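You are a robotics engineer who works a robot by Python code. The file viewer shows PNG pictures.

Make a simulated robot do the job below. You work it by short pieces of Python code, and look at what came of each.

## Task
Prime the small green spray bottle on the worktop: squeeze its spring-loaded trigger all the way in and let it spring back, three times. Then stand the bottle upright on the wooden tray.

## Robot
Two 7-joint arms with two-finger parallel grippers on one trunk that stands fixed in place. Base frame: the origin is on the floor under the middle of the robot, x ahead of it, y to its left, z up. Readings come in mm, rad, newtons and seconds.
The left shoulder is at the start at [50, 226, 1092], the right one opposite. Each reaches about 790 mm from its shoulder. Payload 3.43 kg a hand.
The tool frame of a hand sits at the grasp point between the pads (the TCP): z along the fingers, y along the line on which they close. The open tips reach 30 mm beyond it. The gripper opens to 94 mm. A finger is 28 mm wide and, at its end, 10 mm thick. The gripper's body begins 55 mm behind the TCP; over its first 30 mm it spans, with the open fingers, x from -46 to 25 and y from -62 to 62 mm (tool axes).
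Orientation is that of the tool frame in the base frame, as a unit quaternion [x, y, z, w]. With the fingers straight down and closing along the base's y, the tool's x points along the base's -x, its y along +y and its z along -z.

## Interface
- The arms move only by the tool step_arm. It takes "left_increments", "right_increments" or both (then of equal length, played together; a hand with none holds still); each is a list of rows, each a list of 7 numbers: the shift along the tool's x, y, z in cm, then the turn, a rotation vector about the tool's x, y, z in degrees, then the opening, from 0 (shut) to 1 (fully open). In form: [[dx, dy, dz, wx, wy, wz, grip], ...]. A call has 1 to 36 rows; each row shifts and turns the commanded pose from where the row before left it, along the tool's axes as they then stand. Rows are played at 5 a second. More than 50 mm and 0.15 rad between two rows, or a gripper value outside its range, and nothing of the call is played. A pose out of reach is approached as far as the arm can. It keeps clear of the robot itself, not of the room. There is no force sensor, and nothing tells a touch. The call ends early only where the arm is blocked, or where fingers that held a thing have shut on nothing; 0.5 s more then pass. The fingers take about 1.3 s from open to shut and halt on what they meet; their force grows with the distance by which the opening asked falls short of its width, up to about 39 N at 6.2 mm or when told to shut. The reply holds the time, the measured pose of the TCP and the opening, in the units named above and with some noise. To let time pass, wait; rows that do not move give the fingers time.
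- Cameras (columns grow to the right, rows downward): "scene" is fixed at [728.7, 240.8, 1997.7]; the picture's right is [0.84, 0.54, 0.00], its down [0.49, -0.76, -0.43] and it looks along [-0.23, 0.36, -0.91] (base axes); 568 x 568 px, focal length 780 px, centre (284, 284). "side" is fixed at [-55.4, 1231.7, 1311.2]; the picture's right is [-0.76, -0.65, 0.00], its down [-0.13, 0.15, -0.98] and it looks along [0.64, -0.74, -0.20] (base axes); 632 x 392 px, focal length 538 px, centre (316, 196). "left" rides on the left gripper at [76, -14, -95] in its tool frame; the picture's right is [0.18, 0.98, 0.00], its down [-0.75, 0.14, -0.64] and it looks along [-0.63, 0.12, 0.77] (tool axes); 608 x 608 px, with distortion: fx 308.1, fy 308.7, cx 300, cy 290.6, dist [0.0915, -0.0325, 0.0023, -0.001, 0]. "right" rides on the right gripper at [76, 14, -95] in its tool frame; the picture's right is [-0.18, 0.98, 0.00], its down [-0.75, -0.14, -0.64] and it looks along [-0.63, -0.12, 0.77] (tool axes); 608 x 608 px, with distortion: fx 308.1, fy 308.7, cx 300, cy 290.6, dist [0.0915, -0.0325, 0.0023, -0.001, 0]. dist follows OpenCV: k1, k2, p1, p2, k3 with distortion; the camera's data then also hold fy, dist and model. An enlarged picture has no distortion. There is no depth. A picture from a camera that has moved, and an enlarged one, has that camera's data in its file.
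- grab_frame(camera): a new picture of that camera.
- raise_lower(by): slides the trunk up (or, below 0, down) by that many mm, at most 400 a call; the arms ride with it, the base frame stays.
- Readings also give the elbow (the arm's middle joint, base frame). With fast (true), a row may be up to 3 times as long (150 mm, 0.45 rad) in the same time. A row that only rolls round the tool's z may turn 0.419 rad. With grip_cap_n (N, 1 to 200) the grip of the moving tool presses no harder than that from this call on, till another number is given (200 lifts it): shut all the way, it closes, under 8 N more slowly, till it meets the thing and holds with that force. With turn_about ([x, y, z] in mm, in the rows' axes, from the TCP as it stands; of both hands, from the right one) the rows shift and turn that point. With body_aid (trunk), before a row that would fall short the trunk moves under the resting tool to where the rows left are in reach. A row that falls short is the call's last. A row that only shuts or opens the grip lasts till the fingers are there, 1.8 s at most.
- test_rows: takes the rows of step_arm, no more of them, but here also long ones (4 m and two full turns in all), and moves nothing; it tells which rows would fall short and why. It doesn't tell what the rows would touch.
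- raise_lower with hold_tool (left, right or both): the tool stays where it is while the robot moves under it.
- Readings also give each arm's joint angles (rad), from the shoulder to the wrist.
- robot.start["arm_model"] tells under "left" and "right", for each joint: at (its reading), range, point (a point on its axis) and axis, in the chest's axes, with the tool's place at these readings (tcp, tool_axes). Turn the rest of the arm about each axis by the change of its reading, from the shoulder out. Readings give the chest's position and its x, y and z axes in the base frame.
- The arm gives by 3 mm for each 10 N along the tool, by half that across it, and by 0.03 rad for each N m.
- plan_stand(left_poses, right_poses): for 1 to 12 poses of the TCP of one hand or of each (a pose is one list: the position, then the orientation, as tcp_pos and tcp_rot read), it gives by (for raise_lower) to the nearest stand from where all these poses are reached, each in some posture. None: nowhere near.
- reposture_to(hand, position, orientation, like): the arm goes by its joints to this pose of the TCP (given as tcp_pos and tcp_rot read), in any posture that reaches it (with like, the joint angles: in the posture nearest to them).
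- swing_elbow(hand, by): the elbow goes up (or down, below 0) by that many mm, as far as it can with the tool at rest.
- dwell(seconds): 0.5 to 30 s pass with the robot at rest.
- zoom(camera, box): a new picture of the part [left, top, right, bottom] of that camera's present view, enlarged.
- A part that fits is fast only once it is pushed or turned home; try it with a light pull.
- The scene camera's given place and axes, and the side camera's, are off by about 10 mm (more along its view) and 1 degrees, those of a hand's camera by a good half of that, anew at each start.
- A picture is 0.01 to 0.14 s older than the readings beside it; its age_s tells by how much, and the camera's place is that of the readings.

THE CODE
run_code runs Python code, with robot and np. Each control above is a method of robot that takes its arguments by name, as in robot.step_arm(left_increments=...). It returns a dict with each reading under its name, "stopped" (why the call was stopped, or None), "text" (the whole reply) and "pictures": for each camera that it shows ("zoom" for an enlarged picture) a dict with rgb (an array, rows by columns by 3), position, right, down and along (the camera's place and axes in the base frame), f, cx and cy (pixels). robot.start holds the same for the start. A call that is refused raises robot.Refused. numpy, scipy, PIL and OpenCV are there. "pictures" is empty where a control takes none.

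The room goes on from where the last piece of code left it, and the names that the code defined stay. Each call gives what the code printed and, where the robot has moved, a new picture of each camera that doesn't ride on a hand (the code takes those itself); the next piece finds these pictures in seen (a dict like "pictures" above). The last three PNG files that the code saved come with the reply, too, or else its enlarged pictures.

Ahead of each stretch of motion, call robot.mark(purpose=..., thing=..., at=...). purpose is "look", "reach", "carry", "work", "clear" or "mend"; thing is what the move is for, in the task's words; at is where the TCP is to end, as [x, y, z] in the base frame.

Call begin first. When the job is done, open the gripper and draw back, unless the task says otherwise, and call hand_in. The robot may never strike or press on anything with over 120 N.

Request:
begin()

```text
The code runs in /workdir/runs/start0.
time_s: 0.0
left_tcp_pos: [215.8, 269.7, 1245.6]
left_tcp_rot: [0.0, 1.0, -0.001, -0.001]
left_grip_width: 94.1
left_joint angles: [0.223, 2.299, 0.677, 1.885, -0.483, 1.979, -2.388]
left_elbow: [22.3, 443.0, 1301.4]
right_tcp_pos: [408.8, 7.1, 1227.2]
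right_tcp_rot: [0.0, 1.0, 0.001, 0.001]
right_grip_width: 93.9
right_joint angles: [2.236, 0.068, -1.443, 1.054, -1.03, 2.011, -1.986]
right_elbow: [292.4, -225.9, 1284.3]
trunk travel left (down, up): [-120.0, 147.0]
chest position: [-0.2, 1.2, 1093.1]
chest axes: [[1.0, 0.0, 0.0], [0.0, 1.0, 0.0], [0.0, 0.0, 1.0]]
at 0 s; pictures: scene, side
```

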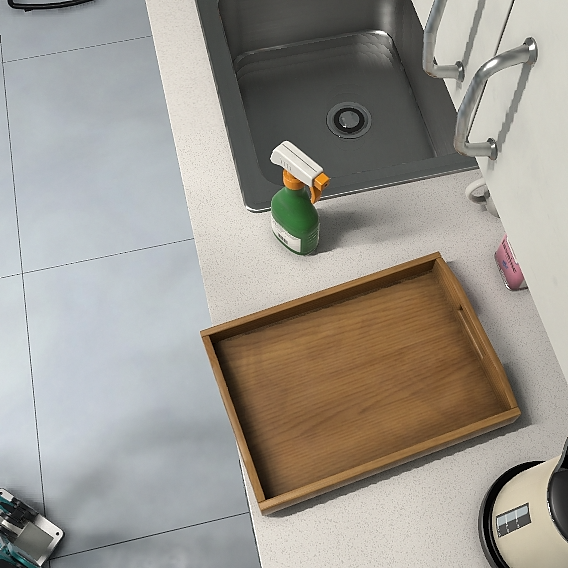

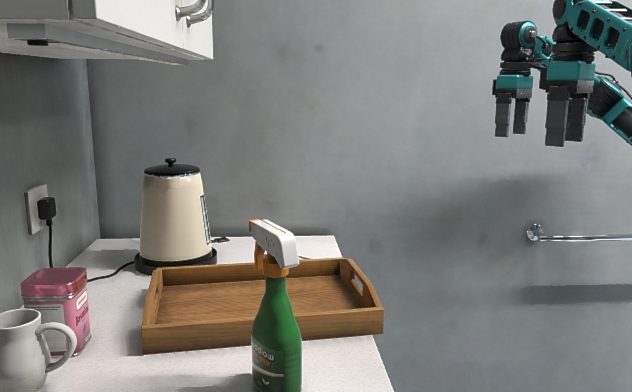

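```python
from PIL import Image
import json
s=robot.start
print(s.keys())
print(s['arm_model'])
for k,p in s['pictures'].items():
    print(k,{a:b for a,b in p.items() if a!='rgb'})
z1=robot.zoom(camera='scene',box=[240,130,370,260])['pictures']['zoom']
z2=robot.zoom(camera='side',box=[185,212,365,392])['pictures']['zoom']
z3=robot.zoom(camera='side',box=[235,212,315,292])['pictures']['zoom']
for i,z in enumerate([z1,z2,z3]):
    Image.fromarray(z['rgb']).save(f'z{i+1}.png'); print(z['rgb'].shape,{a:b for a,b in z.items() if a!='rgb'})
```

```text
dict_keys(['stopped', 'text', 'time_s', 'left_tcp_pos', 'left_tcp_rot', 'left_grip_width', 'left_joint angles', 'left_elbow', 'right_tcp_pos', 'right_tcp_rot', 'right_grip_width', 'right_joint angles', 'right_elbow', 'trunk travel left (down, up)', 'chest position', 'chest axes', 'pictures', 'arm_model'])
{'left': {'at': [0.22375, 2.2979, 0.67736, 1.8853, -0.48346, 1.97973, -2.38778], 'range': [[-1.15192, 2.96706], [-0.40143, 2.56563], [-2.56563, 2.56563], [0.03491, 2.51327], [-2.86234, 2.86234], [-2.00713, 2.00713], [-3.00197, 3.00197]], 'point': [[50.0, 161.2, 0.0], [50.0, 225.6, 0.0], [36.6, 293.7, 59.1], [18.3, 444.2, 209.5], [82.5, 396.9, 263.2], [216.4, 271.4, 342.7], [216.3, 271.3, 287.7]], 'axis': [[0.0, -1.0, 0.0], [0.9751, 0.0, 0.2219], [0.1475, -0.7471, -0.6482], [0.7403, 0.518, -0.4286], [-0.6694, 0.6273, -0.398], [0.6845, 0.729, -0.0023], [0.0013, 0.0019, 1.0]], 'slides': [False, False, False, False, False, False, False], 'tcp': [216.1, 271.1, 152.7], 'tool_axes': [[-1.0, 0.0002, 0.0013], [0.0002, 1.0, -0.0019], [-0.0013, -0.0019, -1.0]]}, 'right': {'at': [2.23594, 0.06754, -1.44409, 1.05418, -1.02992, 2.00992, -1.98653], 'range': [[-1.15192, 2.96706], [-0.40143, 2.56563], [-2.56563, 2.56563], [0.03491, 2.51327],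 [-2.86234, 2.86234], [-2.00713, 2.00713], [-3.00197, 3.00197]], 'point': [[50.0, -161.2, 0.0], [50.0, -225.6, 0.0], [121.6, -231.8, 56.1], [288.0, -226.3, 189.9], [336.3, -159.4, 239.3], [409.4, 6.0, 324.6], [409.4, 6.0, 269.6]], 'axis': [[0.0, -1.0, 0.0], [0.6171, 0.0, -0.7869], [0.7851, -0.0674, 0.6157], [-0.6189, -0.1262, 0.7753], [0.3657, 0.8273, 0.4265], [-0.9146, 0.4043, -0.0001], [0.0007, 0.0013, -1.0]], 'slides': [False, False, False, False, False, False, False], 'tcp': [409.5, 6.2, 134.6], 'tool_axes': [[-1.0, 0.0004, -0.0007], [0.0004, 1.0, 0.0013], [0.0007, 0.0013, -1.0]]}}
scene {'position': array([ 728.7,  240.8, 1997.7]), 'right': array([0.8439, 0.5365, 0.    ]), 'down': array([ 0.4855, -0.7638, -0.4253]), 'along': array([-0.2282,  0.359 , -0.905 ]), 'f': 780.3, 'cx': 284.0, 'cy': 284.0, 'age_s': 0.029}
right {'position': array([ 333.4,   19.2, 1321.6]), 'right': array([1.851e-01, 9.827e-01, 6.000e-04]), 'down': array([ 0.7535, -0.1423,  0.6418]), 'along': array([ 0.6308, -0.1184, -0.7668]), 'f': 308.1, 'cx': 300.0, 'cy': 290.6, 'fy': 308.7, 'dist': array([ 0.0915, -0.0325,  0.0023, -0.001 ,  0.    ]), 'model': 'radial', 'age_s': 0.048}
left {'position': array([ 139.4,  257.4, 1340.6]), 'right': array([-1.829e-01,  9.831e-01, -7.000e-04]), 'down': array([0.7552, 0.141 , 0.6401]), 'along': array([ 0.6294,  0.1166, -0.7683]), 'f': 308.1, 'cx': 300.0, 'cy': 290.6, 'fy': 308.7, 'dist': array([ 0.0915, -0.0325,  0.0023, -0.001 ,  0.    ]), 'model': 'radial', 'age_s': 0.04}
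side {'position': array([ -55.4, 1231.7, 1311.2]), 'right': array([-0.7564, -0.6541,  0.    ]), 'down': array([-0.1327,  0.1535, -0.9792]), 'along': array([ 0.6405, -0.7407, -0.2029]), 'f': 538.5, 'cx': 316.0, 'cy': 196.0, 'age_s': 0.024}
(568, 568, 3) {'position': array([ 728.7,  240.8, 1997.7]), 'right': array([0.8439, 0.5365, 0.    ]), 'down': array([ 0.4855, -0.7638, -0.4253]), 'along': array([-0.2282,  0.359 , -0.905 ]), 'f': 3409.2, 'cx': 192.2, 'cy': 672.9, 'age_s': 0.029}
(392, 632, 3) {'position': array([ -55.4, 1231.7, 1311.2]), 'right': array([-0.7564, -0.6541,  0.    ]), 'down': array([-0.1327,  0.1535, -0.9792]), 'along': array([ 0.6405, -0.7407, -0.2029]), 'f': 1172.7, 'cx': 405.3, 'cy': -34.8, 'age_s': 0.024}
(392, 632, 3) {'position': array([ -55.4, 1231.7, 1311.2]), 'right': array([-0.7564, -0.6541,  0.    ]), 'down': array([-0.1327,  0.1535, -0.9792]), 'along': array([ 0.6405, -0.7407, -0.2029]), 'f': 2638.7, 'cx': 516.9, 'cy': -78.4, 'age_s': 0.024}
at 0 s; pictures: z1.png, z2.png, z3.png
```

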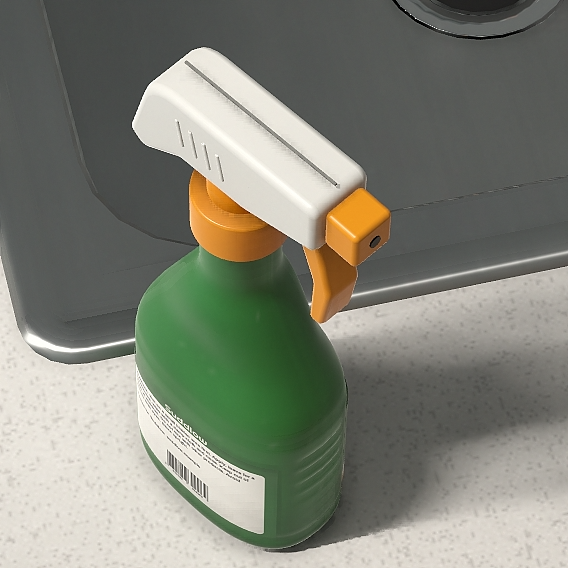

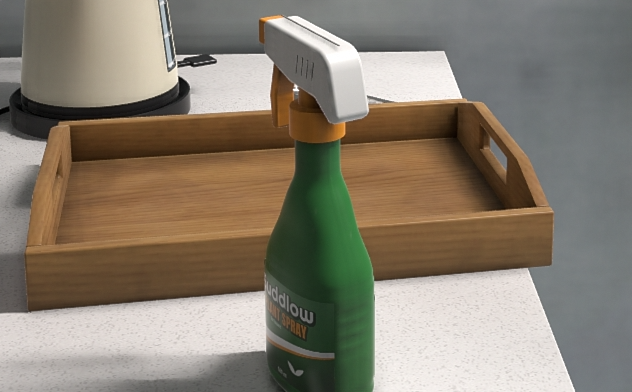

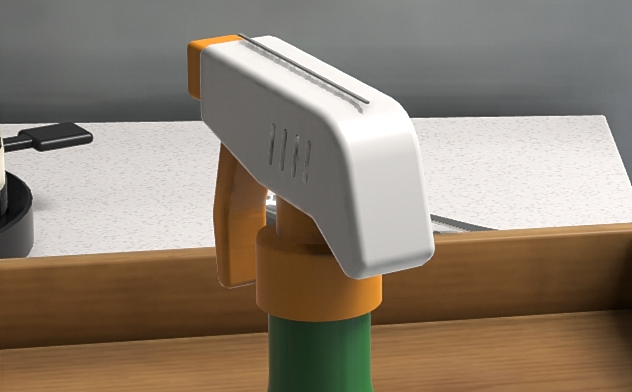

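```python
L0=robot.grab_frame(camera='left')['pictures']['left']
R0=robot.grab_frame(camera='right')['pictures']['right']
Image.fromarray(L0['rgb']).save('l.png');Image.fromarray(R0['rgb']).save('r.png')
import cv2
def ray(p,u,v):
    if p.get('dist') is not None and 'dist' in p:
        K=np.array([[p['f'],0,p['cx']],[0,p.get('fy',p['f']),p['cy']],[0,0,1]])
        x,y=cv2.undistortPoints(np.array([[[u,v]]],float),K,np.array(p['dist'],float))[0,0]
    else:
        x,y=(u-p['cx'])/p['f'],(v-p['cy'])/p['f']
    d=np.array(p['right'])*x+np.array(p['down'])*y+np.array(p['along'])
    return np.array(p['position'],float),d/np.linalg.norm(d)
def tri(*obs):
    A=np.zeros((3,3));b=np.zeros(3);rs=[]
    for p,u,v in obs:
        o,d=ray(p,u,v);M=np.eye(3)-np.outer(d,d);A+=M;b+=M@o;rs.append((o,M))
    X=np.linalg.solve(A,b)
    return X.round(1),[round(float(np.linalg.norm(M@(X-o))),1) for o,M in rs]
def onz(p,u,v,z):
    o,d=ray(p,u,v);return (o+d*(z-o[2])/d[2]).round(1)
def proj(p,X):
    X=np.atleast_2d(np.array(X,float))-p['position']
    c=np.stack([X@p['right'],X@p['down'],X@p['along']],1)
    if 'dist' in p:
        K=np.array([[p['f'],0,p['cx']],[0,p.get('fy',p['f']),p['cy']],[0,0,1]])
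        return cv2.projectPoints(c,np.zeros(3),np.zeros(3),K,np.array(p['dist'],float))[0][:,0]
    return c[:,:2]/c[:,2:]*p['f']+[p['cx'],p['cy']]
print('ridge back',tri((z1,186,62),(z3,369,102)))
print('ridge front',tri((z1,337,185),(z3,240,35)))
print('trigger tip',tri((z1,330,312),(z3,238,285)))
S=s['pictures']['scene'];D=s['pictures']['side']
print('tray',tri((S,201,332),(D,383,308)),tri((S,439,252),(D,142,325)),tri((S,260,506),(D,352,259)),tri((S,520,411),(D,154,268)))
```

```text
ridge back (array([ 398.2,  761.5, 1128.6]), [2.3, 2.3])
ridge front (array([ 462. ,  746.1, 1132.6]), [2.6, 2.6])
trigger tip (array([ 463.3,  746.7, 1060. ]), [3.4, 3.4])
tray (array([405.3, 528.3, 949.7]), [1.0, 1.0]) (array([636.2, 828.4, 954.1]), [3.7, 3.7]) (array([604.2, 364.1, 949.9]), [7.5, 7.5]) (array([845.8, 670.9, 954.1]), [5.6, 5.6])
at 0 s; pictures: l.png, r.png
```

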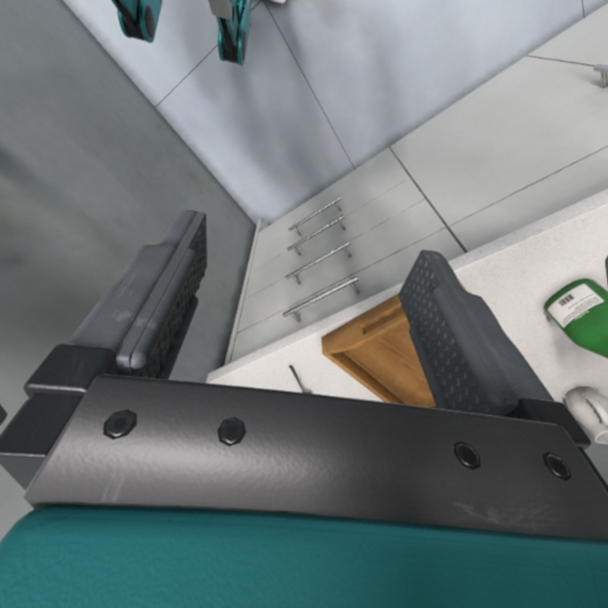

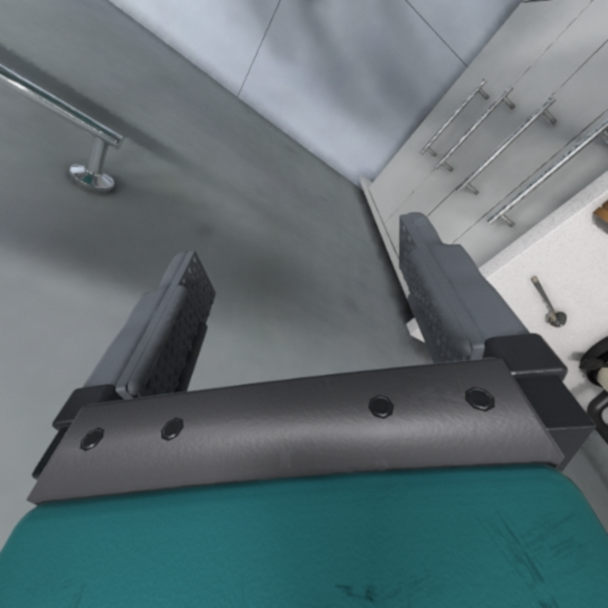

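```python
za=robot.zoom(camera='scene',box=[260,132,340,212])['pictures']['zoom']
zb=robot.zoom(camera='side',box=[225,216,330,281])['pictures']['zoom']
zc=robot.zoom(camera='left',box=[508,245,608,365])['pictures']['zoom']
def up(z,k,name):
    im=Image.fromarray(z['rgb']);im=im.resize((im.width*k,im.height*k),Image.LANCZOS);im.save(name)
    q=dict(z);q['f']=z['f']*k;q['cx']=z['cx']*k;q['cy']=z['cy']*k;q['rgb']=np.array(im)
    if 'fy' in q:q['fy']=z['fy']*k
    return q
za2=up(za,2,'a.png');zb2=up(zb,2,'b.png');zc1=up(zc,1,'c.png')
print({a:b for a,b in zc.items() if a!='rgb'})
```

```text
{'position': array([ 139.4,  257.4, 1340.6]), 'right': array([-1.829e-01,  9.831e-01, -7.000e-04]), 'down': array([0.7552, 0.141 , 0.6401]), 'along': array([ 0.6294,  0.1166, -0.7683]), 'f': 1618.6, 'cx': -960.6, 'cy': 233.1, 'age_s': 0.04}
at 0 s; pictures: a.png, b.png, c.png
```

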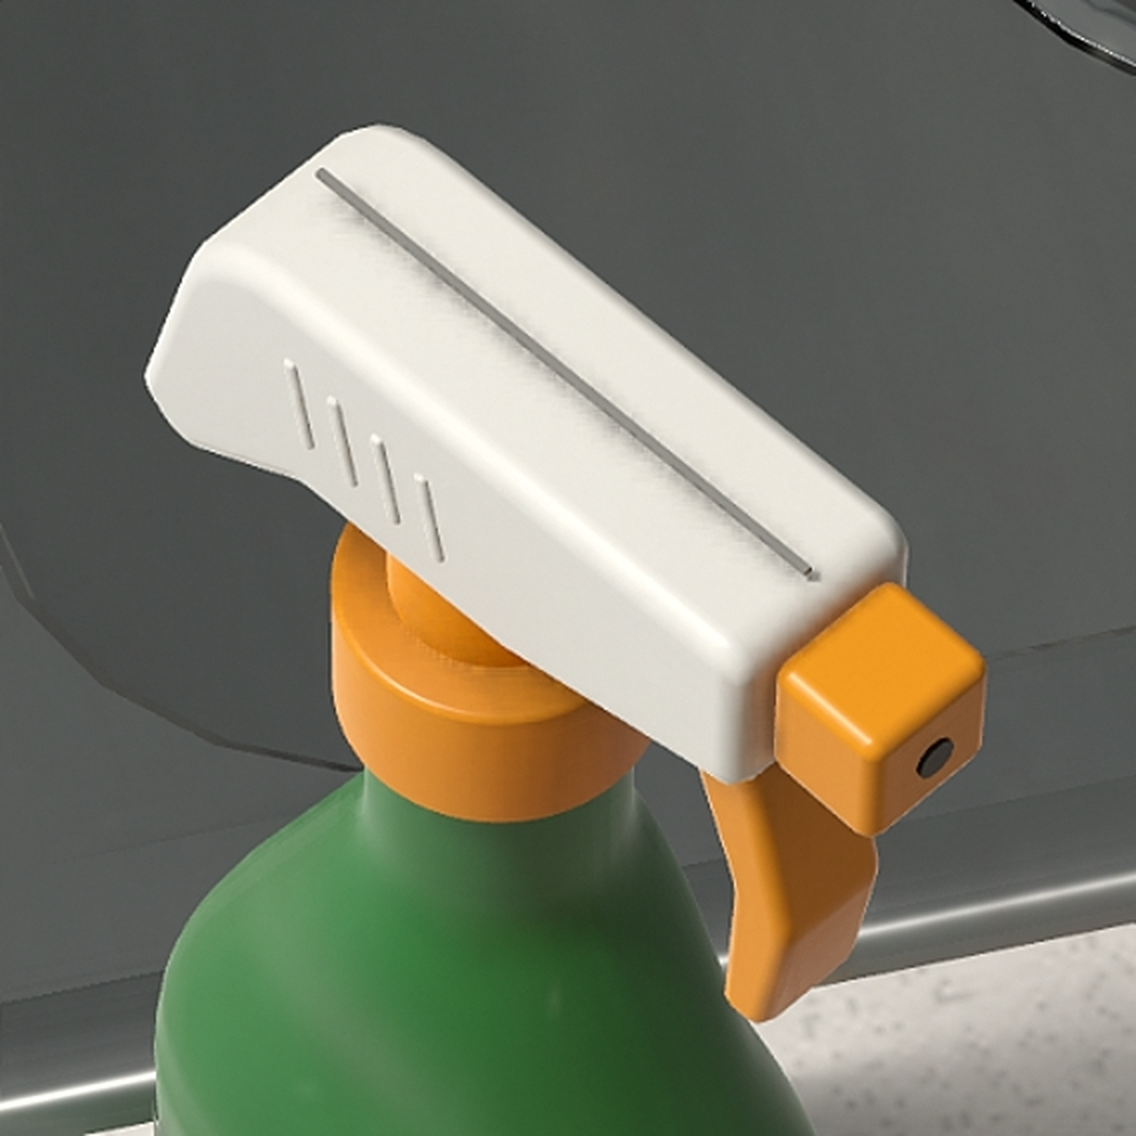

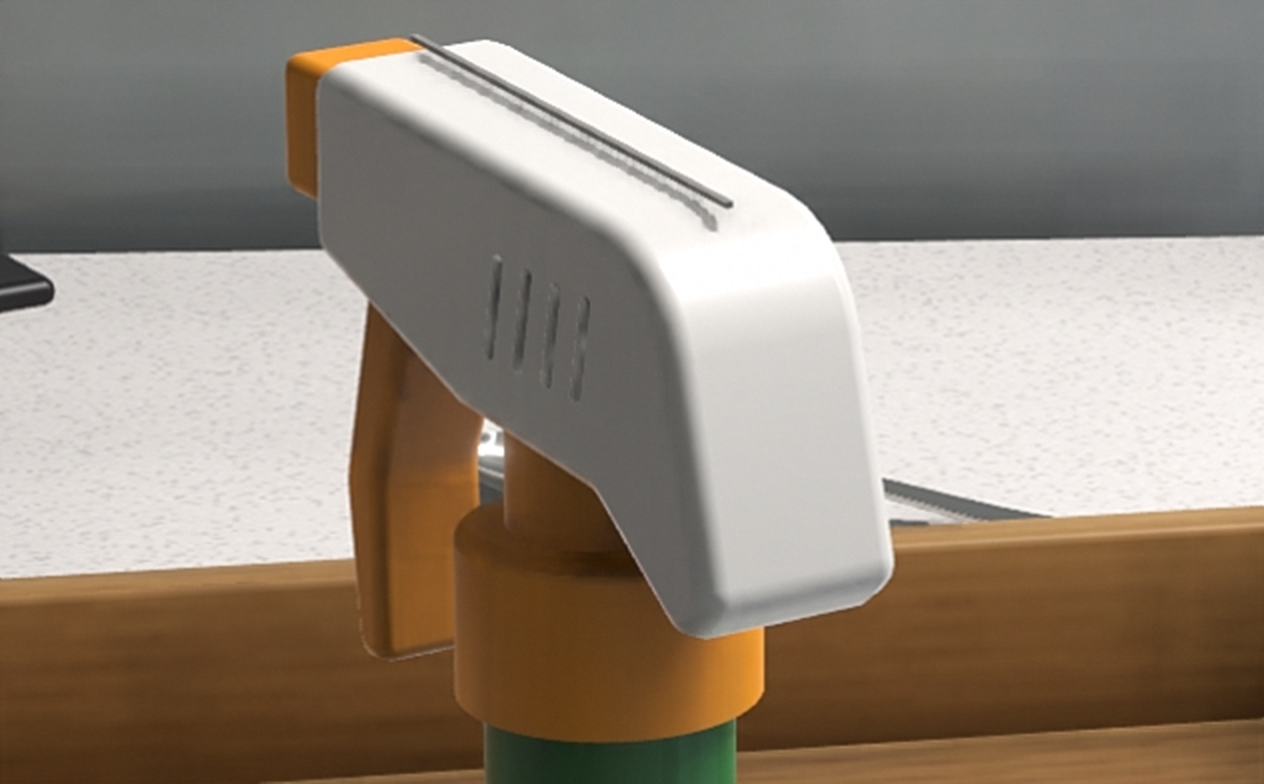

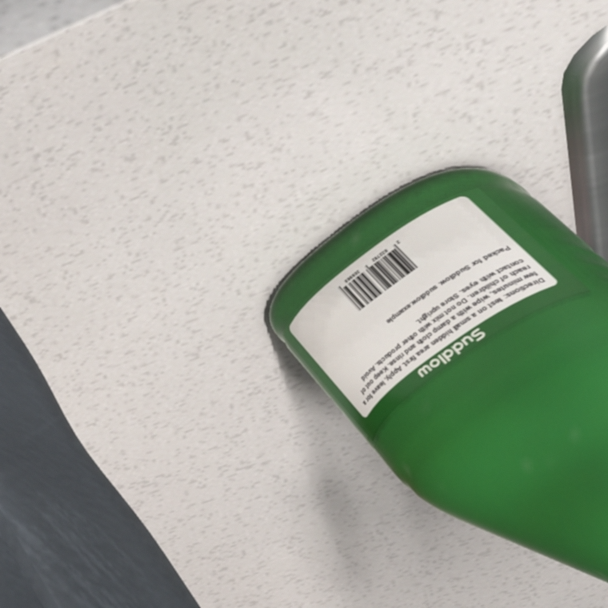

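```python
rb,_=tri((za2,319,173),(zb2,731,204));rf,e=tri((za2,810,572),(zb2,412,38));print(rb,rf,_,e)
cc,e=tri((za2,495,600),(zb2,609,535));print('collar top',cc,e)
cb,e=tri((za2,497,692),(zb2,609,692));print('collar bottom',cb,e)
a=onz(za2,319,173,1130);b=onz(za2,810,572,1130);print(a,b,np.degrees(np.arctan2(*(b-a)[[1,0]])))
print('nozzle top',[onz(za2,*q,1127) for q in [(783,680),(872,752),(983,660),(893,584)]])
def onplane(p,u,v,P,n):
    o,d=ray(p,u,v);return o+d*((P-o)@n)/(d@n)
yaw=np.radians(-12.5);U=np.array([np.cos(yaw),np.sin(yaw),0]);V=np.array([-U[1],U[0],0]);Z=np.array([0,0,1.])
c0=onz(za2,495,600,cc[2])
def pr(p,u,v,off,c):
    X=onplane(p,u,v,c+V*off,V);return round((X-c)@U,1),round(X[2],1)
print('shroud',[pr(za2,*q,-13,c0) for q in [(147,378),(190,442),(298,478),(505,645),(722,782),(730,665),(240,265),(195,265)]])
print('trig',[pr(za2,*q,-7.5,c0) for q in [(700,770),(735,885),(724,992),(758,1020),(785,935),(750,790)]])
c1=onz(zb2,609,535,cc[2])
print('shroud',[pr(zb2,*q,13,c1) for q in [(720,595),(690,635),(595,487),(460,400),(322,245),(322,80),(620,235),(680,320)]])
print('label',tri((z1,265,535),(zc,290,326)),tri((z1,207,502),(zc,348,288)),tri((z1,168,449),(zc,416,265)))
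print('collar dia',310/zb2['f']*((cc-zb2['position'])@zb2['along']),'neck',252/zb2['f']*((cc-zb2['position'])@zb2['along']))
print('tray bottom',tri((S,264,515),(L0,323,353)), tri((S,260,506),(L0,322,338)))
o,d=ray(D,383,333);print(o+d*np.hypot(405-o[0],528-o[1])/np.hypot(*d[:2]))
o,d=ray(D,143,354);print(o+d*np.hypot(636-o[0],828-o[1])/np.hypot(*d[:2]))
```

```text
[ 398.1  761.6 1128.5] [ 462.   746.3 1132.7] [2.5, 2.5] [2.8, 2.8]
collar top [ 423.2  754.7 1085.1] [2.9, 2.9]
collar bottom [ 423.1  755.5 1067.4] [2.8, 2.8]
[ 397.   758.8 1130. ] [ 459.4  745.6 1130. ] -11.944177188446277
nozzle top [array([ 462.5,  735.9, 1127. ]), array([ 473.6,  733.6, 1127. ]), array([ 477. ,  747.7, 1127. ]), array([ 465.7,  750.4, 1127. ])]
shroud [(np.float64(-34.7), np.float64(1100.5)), (np.float64(-28.9), np.float64(1095.7)), (np.float64(-14.0), np.float64(1105.2)), (np.float64(13.8), np.float64(1106.3)), (np.float64(42.2), np.float64(1113.9)), (np.float64(42.4), np.float64(1134.1)), (np.float64(-21.6), np.float64(1132.7)), (np.float64(-27.7), np.float64(1126.5))]
trig [(np.float64(34.5), np.float64(1101.2)), (np.float64(39.8), np.float64(1086.6)), (np.float64(39.2), np.float64(1066.2)), (np.float64(43.8), np.float64(1066.4)), (np.float64(46.5), np.float64(1085.3)), (np.float64(40.9), np.float64(1104.9))]
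shroud [(np.float64(-41.8), np.float64(1092.5)), (np.float64(-36.0), np.float64(1086.5)), (np.float64(-18.0), np.float64(1097.8)), (np.float64(9.2), np.float64(1100.5)), (np.float64(38.4), np.float64(1111.3)), (np.float64(37.5), np.float64(1130.5)), (np.float64(-23.7), np.float64(1126.6)), (np.float64(-34.9), np.float64(1120.2))]
label (array([442.1, 737.8, 927.7]), [14.5, 14.5]) (array([418.6, 735.5, 934.7]), [15.6, 15.6]) (array([399.1, 740.2, 944.2]), [14.1, 14.1])
collar dia 33.74837193410051 neck 27.434160410946223
tray bottom (array([617.3, 377.7, 942.5]), [15.1, 15.1]) (array([604.8, 381.3, 914.4]), [8.3, 8.3])
[405.20506818 528.13420978 905.05401012]
[638.70723291 832.67268361 908.32578988]
at 0 s; pictures: none, as the robot has not moved
```

```python
from scipy.spatial.transform import Rotation as Rot, Slerp
def Rtool(az,camup,pitch=0):
    a=np.radians(az);p=np.radians(pitch)
    z=np.array([np.cos(a)*np.cos(p),np.sin(a)*np.cos(p),-np.sin(p)])
    y=np.array([-np.sin(a),np.cos(a),0])*(-1 if camup else 1)
    return Rot.from_matrix(np.stack([np.cross(y,z),y,z],1))
def rows_from(p0,R0_,poses):
    rows=[];p=np.array(p0,float);R=R0_
    for q,Q,g in poses:
        d=R.inv().apply(np.array(q)-p)/10;w=(R.inv()*Q).as_rotvec(degrees=True)
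        rows.append([*map(float,d),*map(float,w),float(g)]);p=np.array(q,float);R=Q
    return rows
def ease(n):
    t=np.arange(1,n+1)/n;return 0.5*t+0.5*(t*t*(3-2*t))
p0=np.array(s['left_tcp_pos']);Q0=Rot.from_quat(s['left_tcp_rot'])
G=np.array([423,755,1072.])+U*13
pre=G-V*170
for camup in (0,1):
    Q1=Rtool(77.5,camup);print('angle',np.degrees((Q0.inv()*Q1).magnitude()))
    sl=Slerp([0,1],Rot.concatenate([Q0,Q1]))
    poses=[(p0+(pre-p0)*t,sl(t),1) for t in ease(28)]+[(G,Q1,1),(G+[0,0,80],Q1,1),(np.array([605,580,1152]),Rtool(50,camup),1),(np.array([605,580,1080]),Rtool(50,camup),1)]
    print(robot.test_rows(left_increments=rows_from(p0,Q0,poses))['text'])
am=s['arm_model']['left']
def fk(q,chest=np.array(s['chest position'])):
    T=np.eye(4);pts=[]
    for i in range(7):
        ax=np.array(am['axis'][i]);pt=np.array(am['point'][i])
        pts.append((T@np.r_[pt,1])[:3]+chest)
        R=Rot.from_rotvec(ax/np.linalg.norm(ax)*(q[i]-am['at'][i])).as_matrix()
        M=np.eye(4);M[:3,:3]=R;M[:3,3]=pt-R@pt;T=T@M
    return (T@np.r_[am['tcp'],1])[:3]+chest,Rot.from_matrix(T[:3,:3]@np.array(am['tool_axes']).T),np.array(pts)
from scipy.optimize import least_squares
lo,hi=np.array(am['range']).T
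def ik(p,Q,q0):
    def f(q):
        a,R,_=fk(q);return np.r_[(a-p),300*(R.inv()*Q).as_rotvec(),3*(q-q0)]
    r=least_squares(f,np.clip(q0,lo+1e-3,hi-1e-3),bounds=(lo,hi));return r.x,np.linalg.norm(r.fun[:6])
for camup in (0,1):
    Q1=Rtool(77.5,camup);sl=Slerp([0,1],Rot.concatenate([Q0,Q1]));q=np.array(am['at'])
    poses=[(p0+(pre-p0)*t,sl(t),1) for t in ease(14)]+[(G,Q1,1),(np.array([605,580,1080]),Rtool(50,camup),1)]
    for i,(p,Q,g) in enumerate(poses):
        q,e=ik(p,Q,q)
        if i%4==1 or i>13:print(camup,i,q.round(2),round(e,1),fk(q)[2][[3,5]].round(0).tolist())
```

```text
angle 113.20188599620924
every row is in reach
angle 127.47486258937444
left hand would fall short: row 8, 9, 10, 11, 12, 13, 14, 15, 16, 17, 18, 19, 20, 21, 22, 23, 24, 25, 26, 27, 28, 29, 30, 31, 32 (row 8: joint 6, 7 at its end (1 is at the shoulder); short by 4.0 mm and 0.017 rad; another posture of the arm reaches the last pose; with body_aid the robot looks for a place from which the rows are in reach)
0 1 [ 0.27  2.25  0.62  1.97 -0.68  1.94 -2.34] 0.0 [[11.0, 456.0, 1289.0], [211.0, 281.0, 1416.0]]
0 5 [ 0.42  2.04  0.35  2.25 -1.41  1.84 -2.1 ] 0.0 [[8.0, 494.0, 1233.0], [217.0, 306.0, 1322.0]]
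0 9 [ 0.34  1.9  -0.14  2.33 -2.41  1.77 -1.65] 0.0 [[37.0, 515.0, 1190.0], [279.0, 347.0, 1178.0]]
0 13 [-0.39  1.92  0.11  2.01 -2.86  1.82 -1.16] 0.0 [[108.0, 512.0, 1182.0], [358.0, 401.0, 1072.0]]
0 14 [-0.56  1.94  0.1   1.39 -2.86  1.24 -1.16] 0.1 [[125.0, 510.0, 1177.0], [395.0, 567.0, 1072.0]]
0 15 [-0.87  2.29  0.36  1.42 -2.83  1.07 -1.  ] 0.0 [[219.0, 451.0, 1210.0], [483.0, 434.0, 1080.0]]
1 1 [ 0.2   2.38  0.53  1.88 -0.58  2.01 -2.68] 0.0 [[21.0, 428.0, 1320.0], [253.0, 274.0, 1416.0]]
1 5 [-0.1   2.4   0.47  2.08 -1.1   2.01 -3.  ] 57.0 [[91.0, 426.0, 1320.0], [327.0, 253.0, 1284.0]]
1 9 [-0.45  2.57 -0.02  2.33 -1.94  1.79 -3.  ] 127.1 [[179.0, 393.0, 1313.0], [313.0, 294.0, 1070.0]]
1 13 [-0.7   2.57 -0.53  2.11 -2.7   1.56 -3.  ] 128.1 [[224.0, 401.0, 1272.0], [278.0, 440.0, 985.0]]
1 14 [-0.91  2.57 -0.79  1.38 -2.74  0.79 -3.  ] 77.7 [[254.0, 404.0, 1233.0], [338.0, 615.0, 1045.0]]
1 15 [-1.04  2.57 -0.29  1.21 -2.86  0.88 -3.  ] 152.9 [[277.0, 397.0, 1204.0], [459.0, 528.0, 1013.0]]
at 0 s; pictures: scene, side
```

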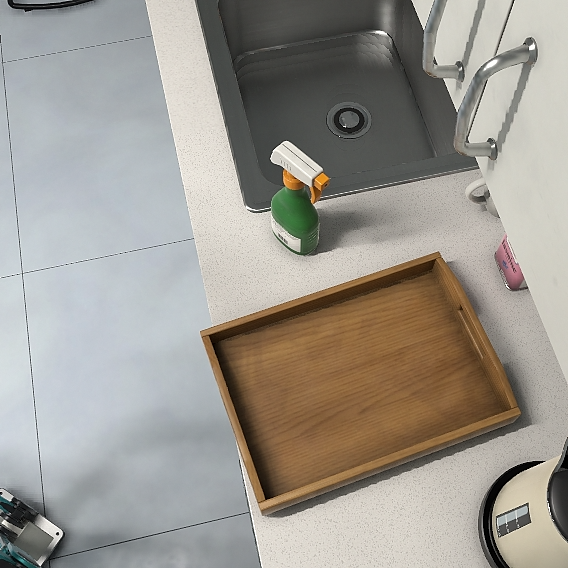

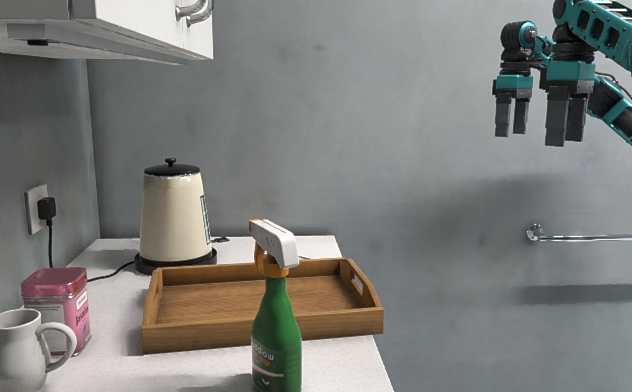

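```python
zg=robot.zoom(camera='side',box=[470,20,632,160])['pictures']['zoom']
zg2=up(zg,2,'a.png');print(proj(zg2,[L0['position'],s['left_tcp_pos'],R0['position'],s['right_tcp_pos']]))
tips=[p0+Q0.apply([0,y,30]) for y in (-52,52)]+[np.array(s['right_tcp_pos'])+Q0.apply([0,y,30]) for y in (-52,52)]
print(proj(zg2,tips))
zt=robot.zoom(camera='side',box=[290,240,400,345])['pictures']['zoom'];zt1=up(zt,1,'b.png')
print(proj(L0,[p0+Q0.apply([x,y,30]) for y in (-47,47) for x in (-14,0,14)]))
zf=robot.zoom(camera='left',box=[0,120,608,480])['pictures']['zoom'];zf2=up(zf,2,'c.png')
```

```text
[[1252.31532302  252.95369039]
 [ 916.12991194  585.27182928]
 [ 808.62586329  332.7214289 ]
 [ 605.14221712  572.49384429]]
[[957.89473499 672.17963011]
 [851.26654904 700.57654318]
 [647.24200983 637.75716707]
 [549.36199076 656.23839845]]
[[193.97784358 255.7623796 ]
 [192.78230026 229.9199807 ]
 [191.28346092 200.38118835]
 [380.97174797 283.82920035]
 [391.1186903  261.70783991]
 [402.68298463 236.69006941]]
at 0 s; pictures: a.png, b.png, c.png
```

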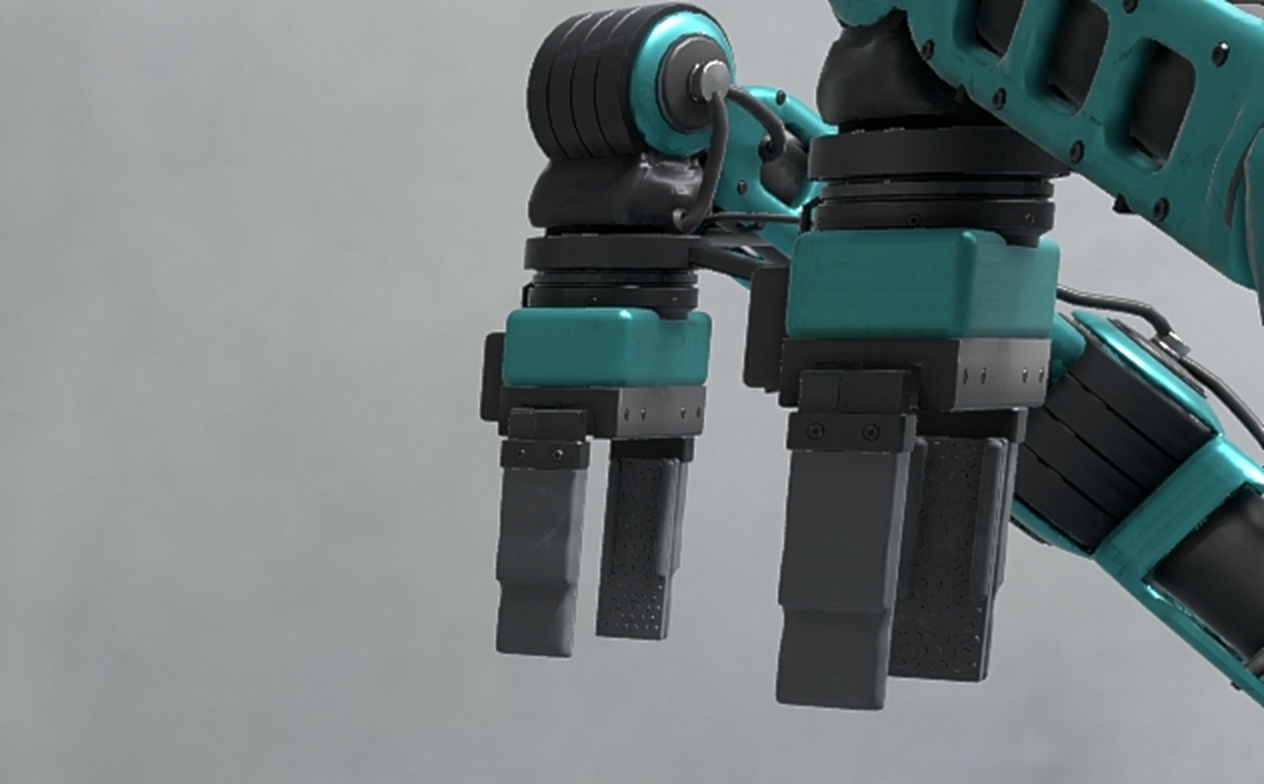

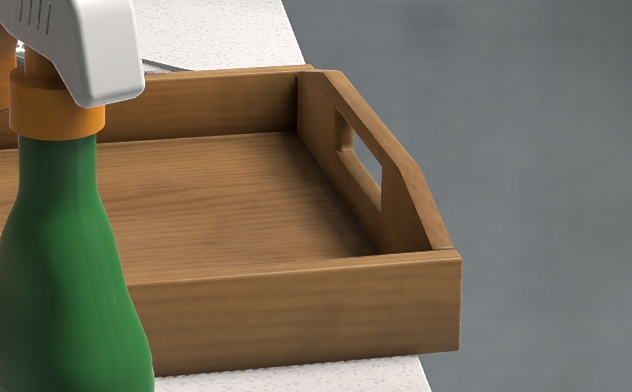

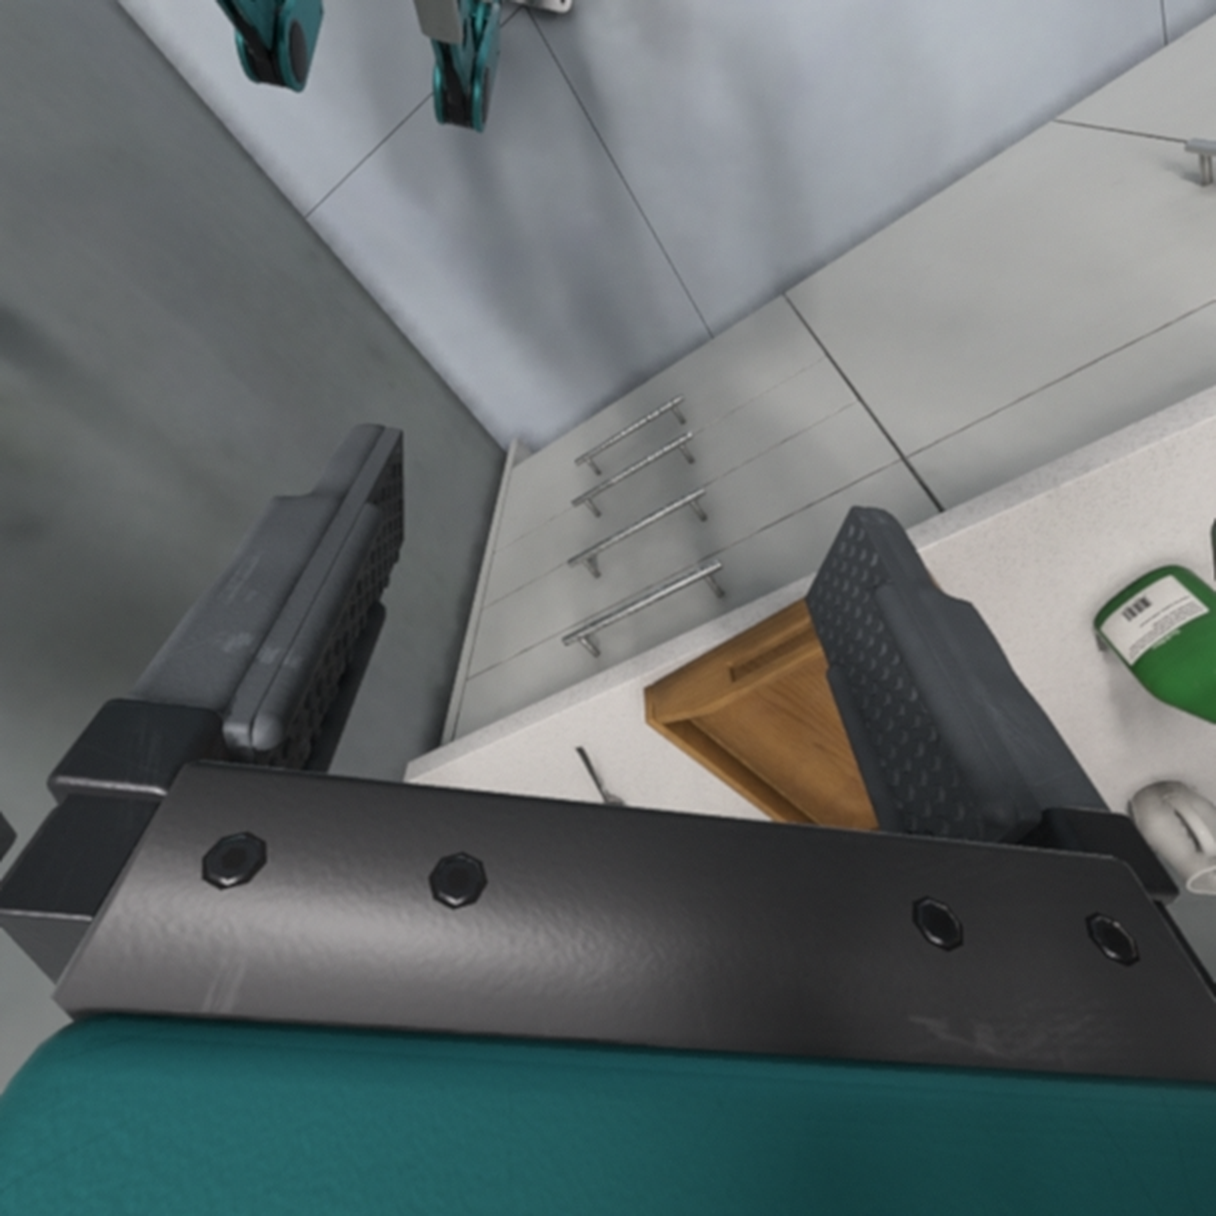

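```python
Q1=Rtool(77.5,0);sl=Slerp([0,1],Rot.concatenate([Q0,Q1]))
pre=G-V*160+[0,0,20]
def bez(P,t):
    P=[np.array(p,float) for p in P]
    while len(P)>1:P=[a*(1-t)+b*t for a,b in zip(P[:-1],P[1:])]
    return P[0]
poses=[(bez([p0,pre-V*150+[0,0,45],pre],t),sl(t),1) for t in ease(19)]
rows=rows_from(p0,Q0,poses)
t=robot.test_rows(left_increments=rows)['text'];print(t)
views=[]
def snap():
    r=robot.grab_frame(camera='left');return r
if 'every row' in t:
    robot.mark(purpose='reach',thing='green spray bottle',at=pre.tolist())
    r=robot.step_arm(left_increments=rows);print(r['text'])
    cmd=(pre,Q1)
    r1=r;g=snap();L1=g['pictures']['left'];L1u=up(L1,2,'a.png');print(g['text'])
```

```text
every row is in reach
time_s: 4.3
left_tcp_pos: [402.3, 597.4, 1090.9]
left_tcp_rot: [-0.442, 0.55, 0.442, 0.554]
left_grip_width: 94.1
left_joint angles: [-0.318, 2.192, -0.106, 1.977, -2.632, 1.663, -0.948]
left_elbow: [124.3, 474.1, 1252.8]
right_tcp_pos: [408.6, 7.2, 1227.4]
right_tcp_rot: [0.0, 1.0, 0.001, 0.001]
right_grip_width: 93.9
right_joint angles: [2.236, 0.068, -1.443, 1.054, -1.03, 2.009, -1.986]
right_elbow: [292.4, -225.9, 1284.3]
left joints allow a turn about the tool's z of: [2.269, -4.189]
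trunk travel left (down, up): [-120.0, 147.0]
chest position: [-0.3, 1.2, 1093.2]
chest axes: [[1.0, 0.0, 0.0002], [0.0, 1.0, 0.0], [-0.0002, 0.0, 1.0]]
taken
at 4 s; pictures: scene, side, a.png
```

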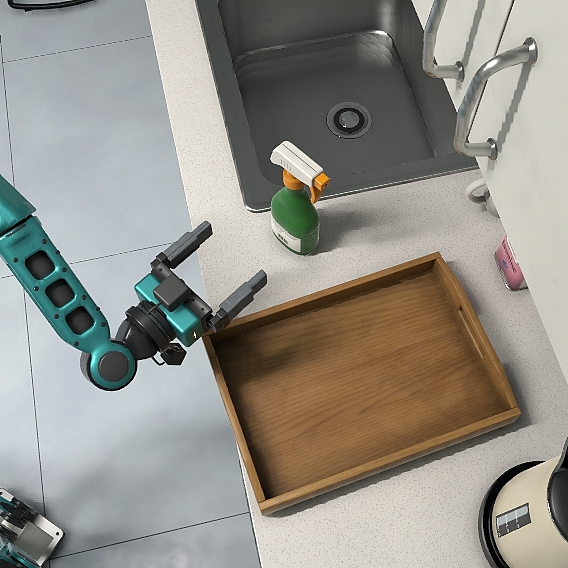

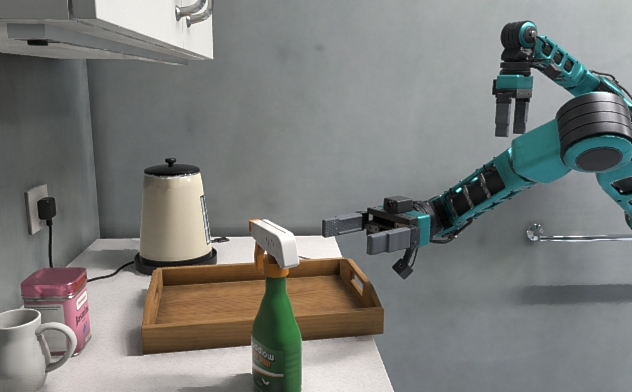

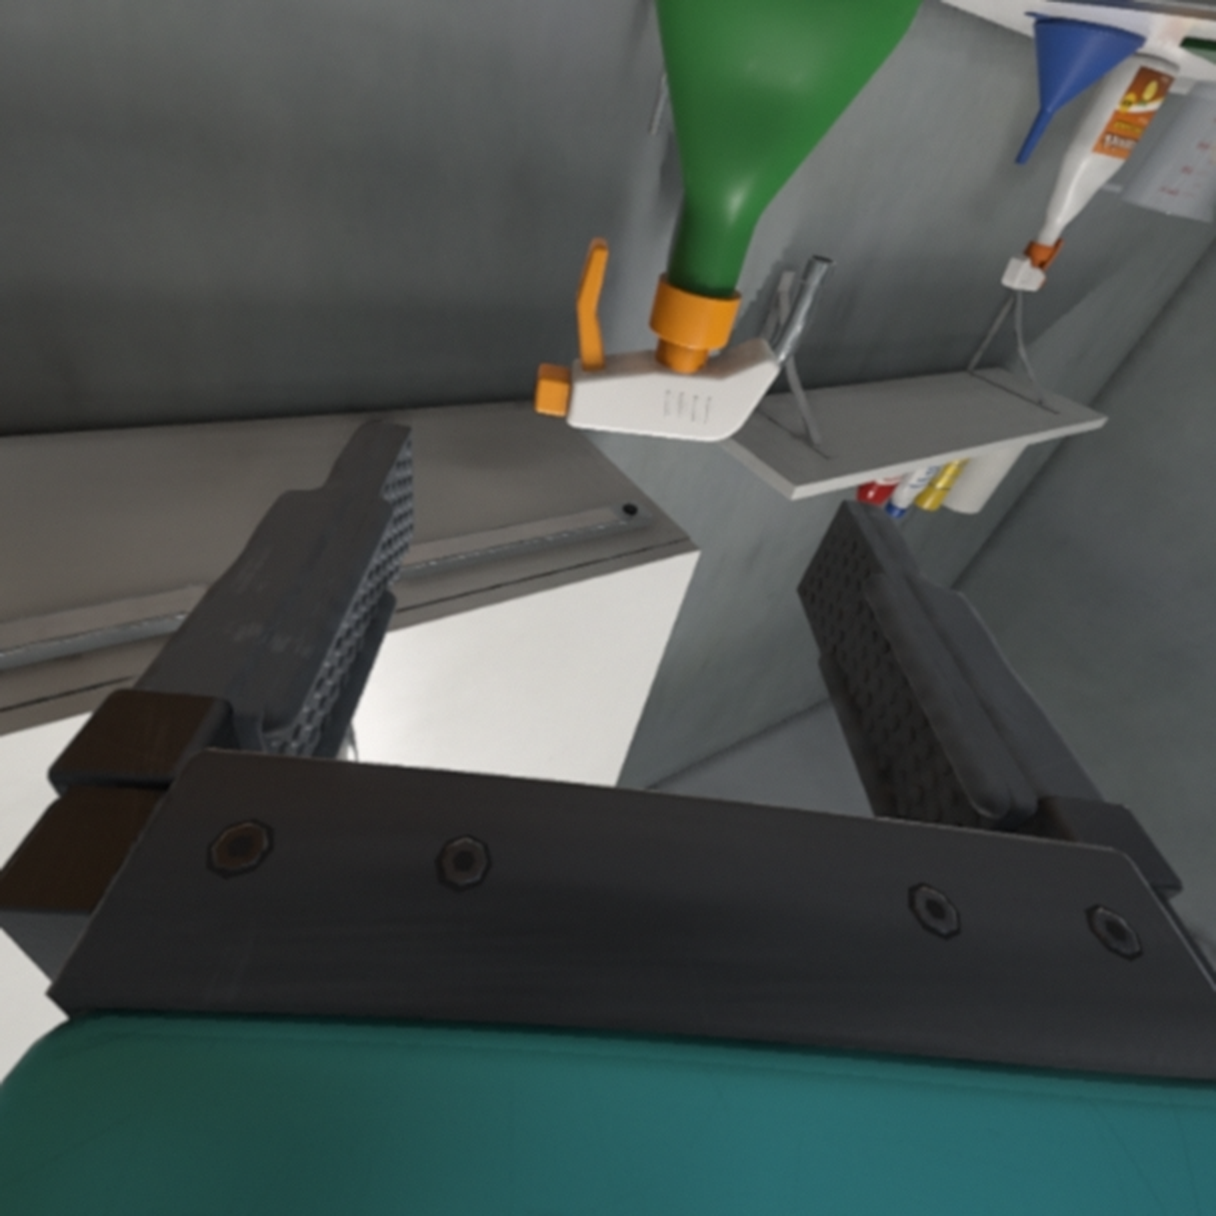

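```python
zs=up(robot.zoom(camera='scene',box=[145,205,285,345])['pictures']['zoom'],2,'a.png')
zd=up(robot.zoom(camera='side',box=[305,190,455,283])['pictures']['zoom'],2,'b.png')
zh=up(robot.zoom(camera='left',box=[260,95,400,235])['pictures']['zoom'],2,'c.png')
P1=np.array(r['left_tcp_pos']);R1=Rot.from_quat(r['left_tcp_rot'])
pts=[P1+R1.apply([x,y,30]) for y in (-47,47) for x in (-14,14)]
print(proj(zs,pts).round(),proj(zd,pts).round(),proj(zd,L1['position']))
```

```text
[[940. 387.]
 [946. 466.]
 [539.  26.]
 [554. 112.]] [[184. 269.]
 [183. 417.]
 [532. 385.]
 [528. 547.]] [[789.38041002 654.17480678]]
at 4 s; pictures: a.png, b.png, c.png
```

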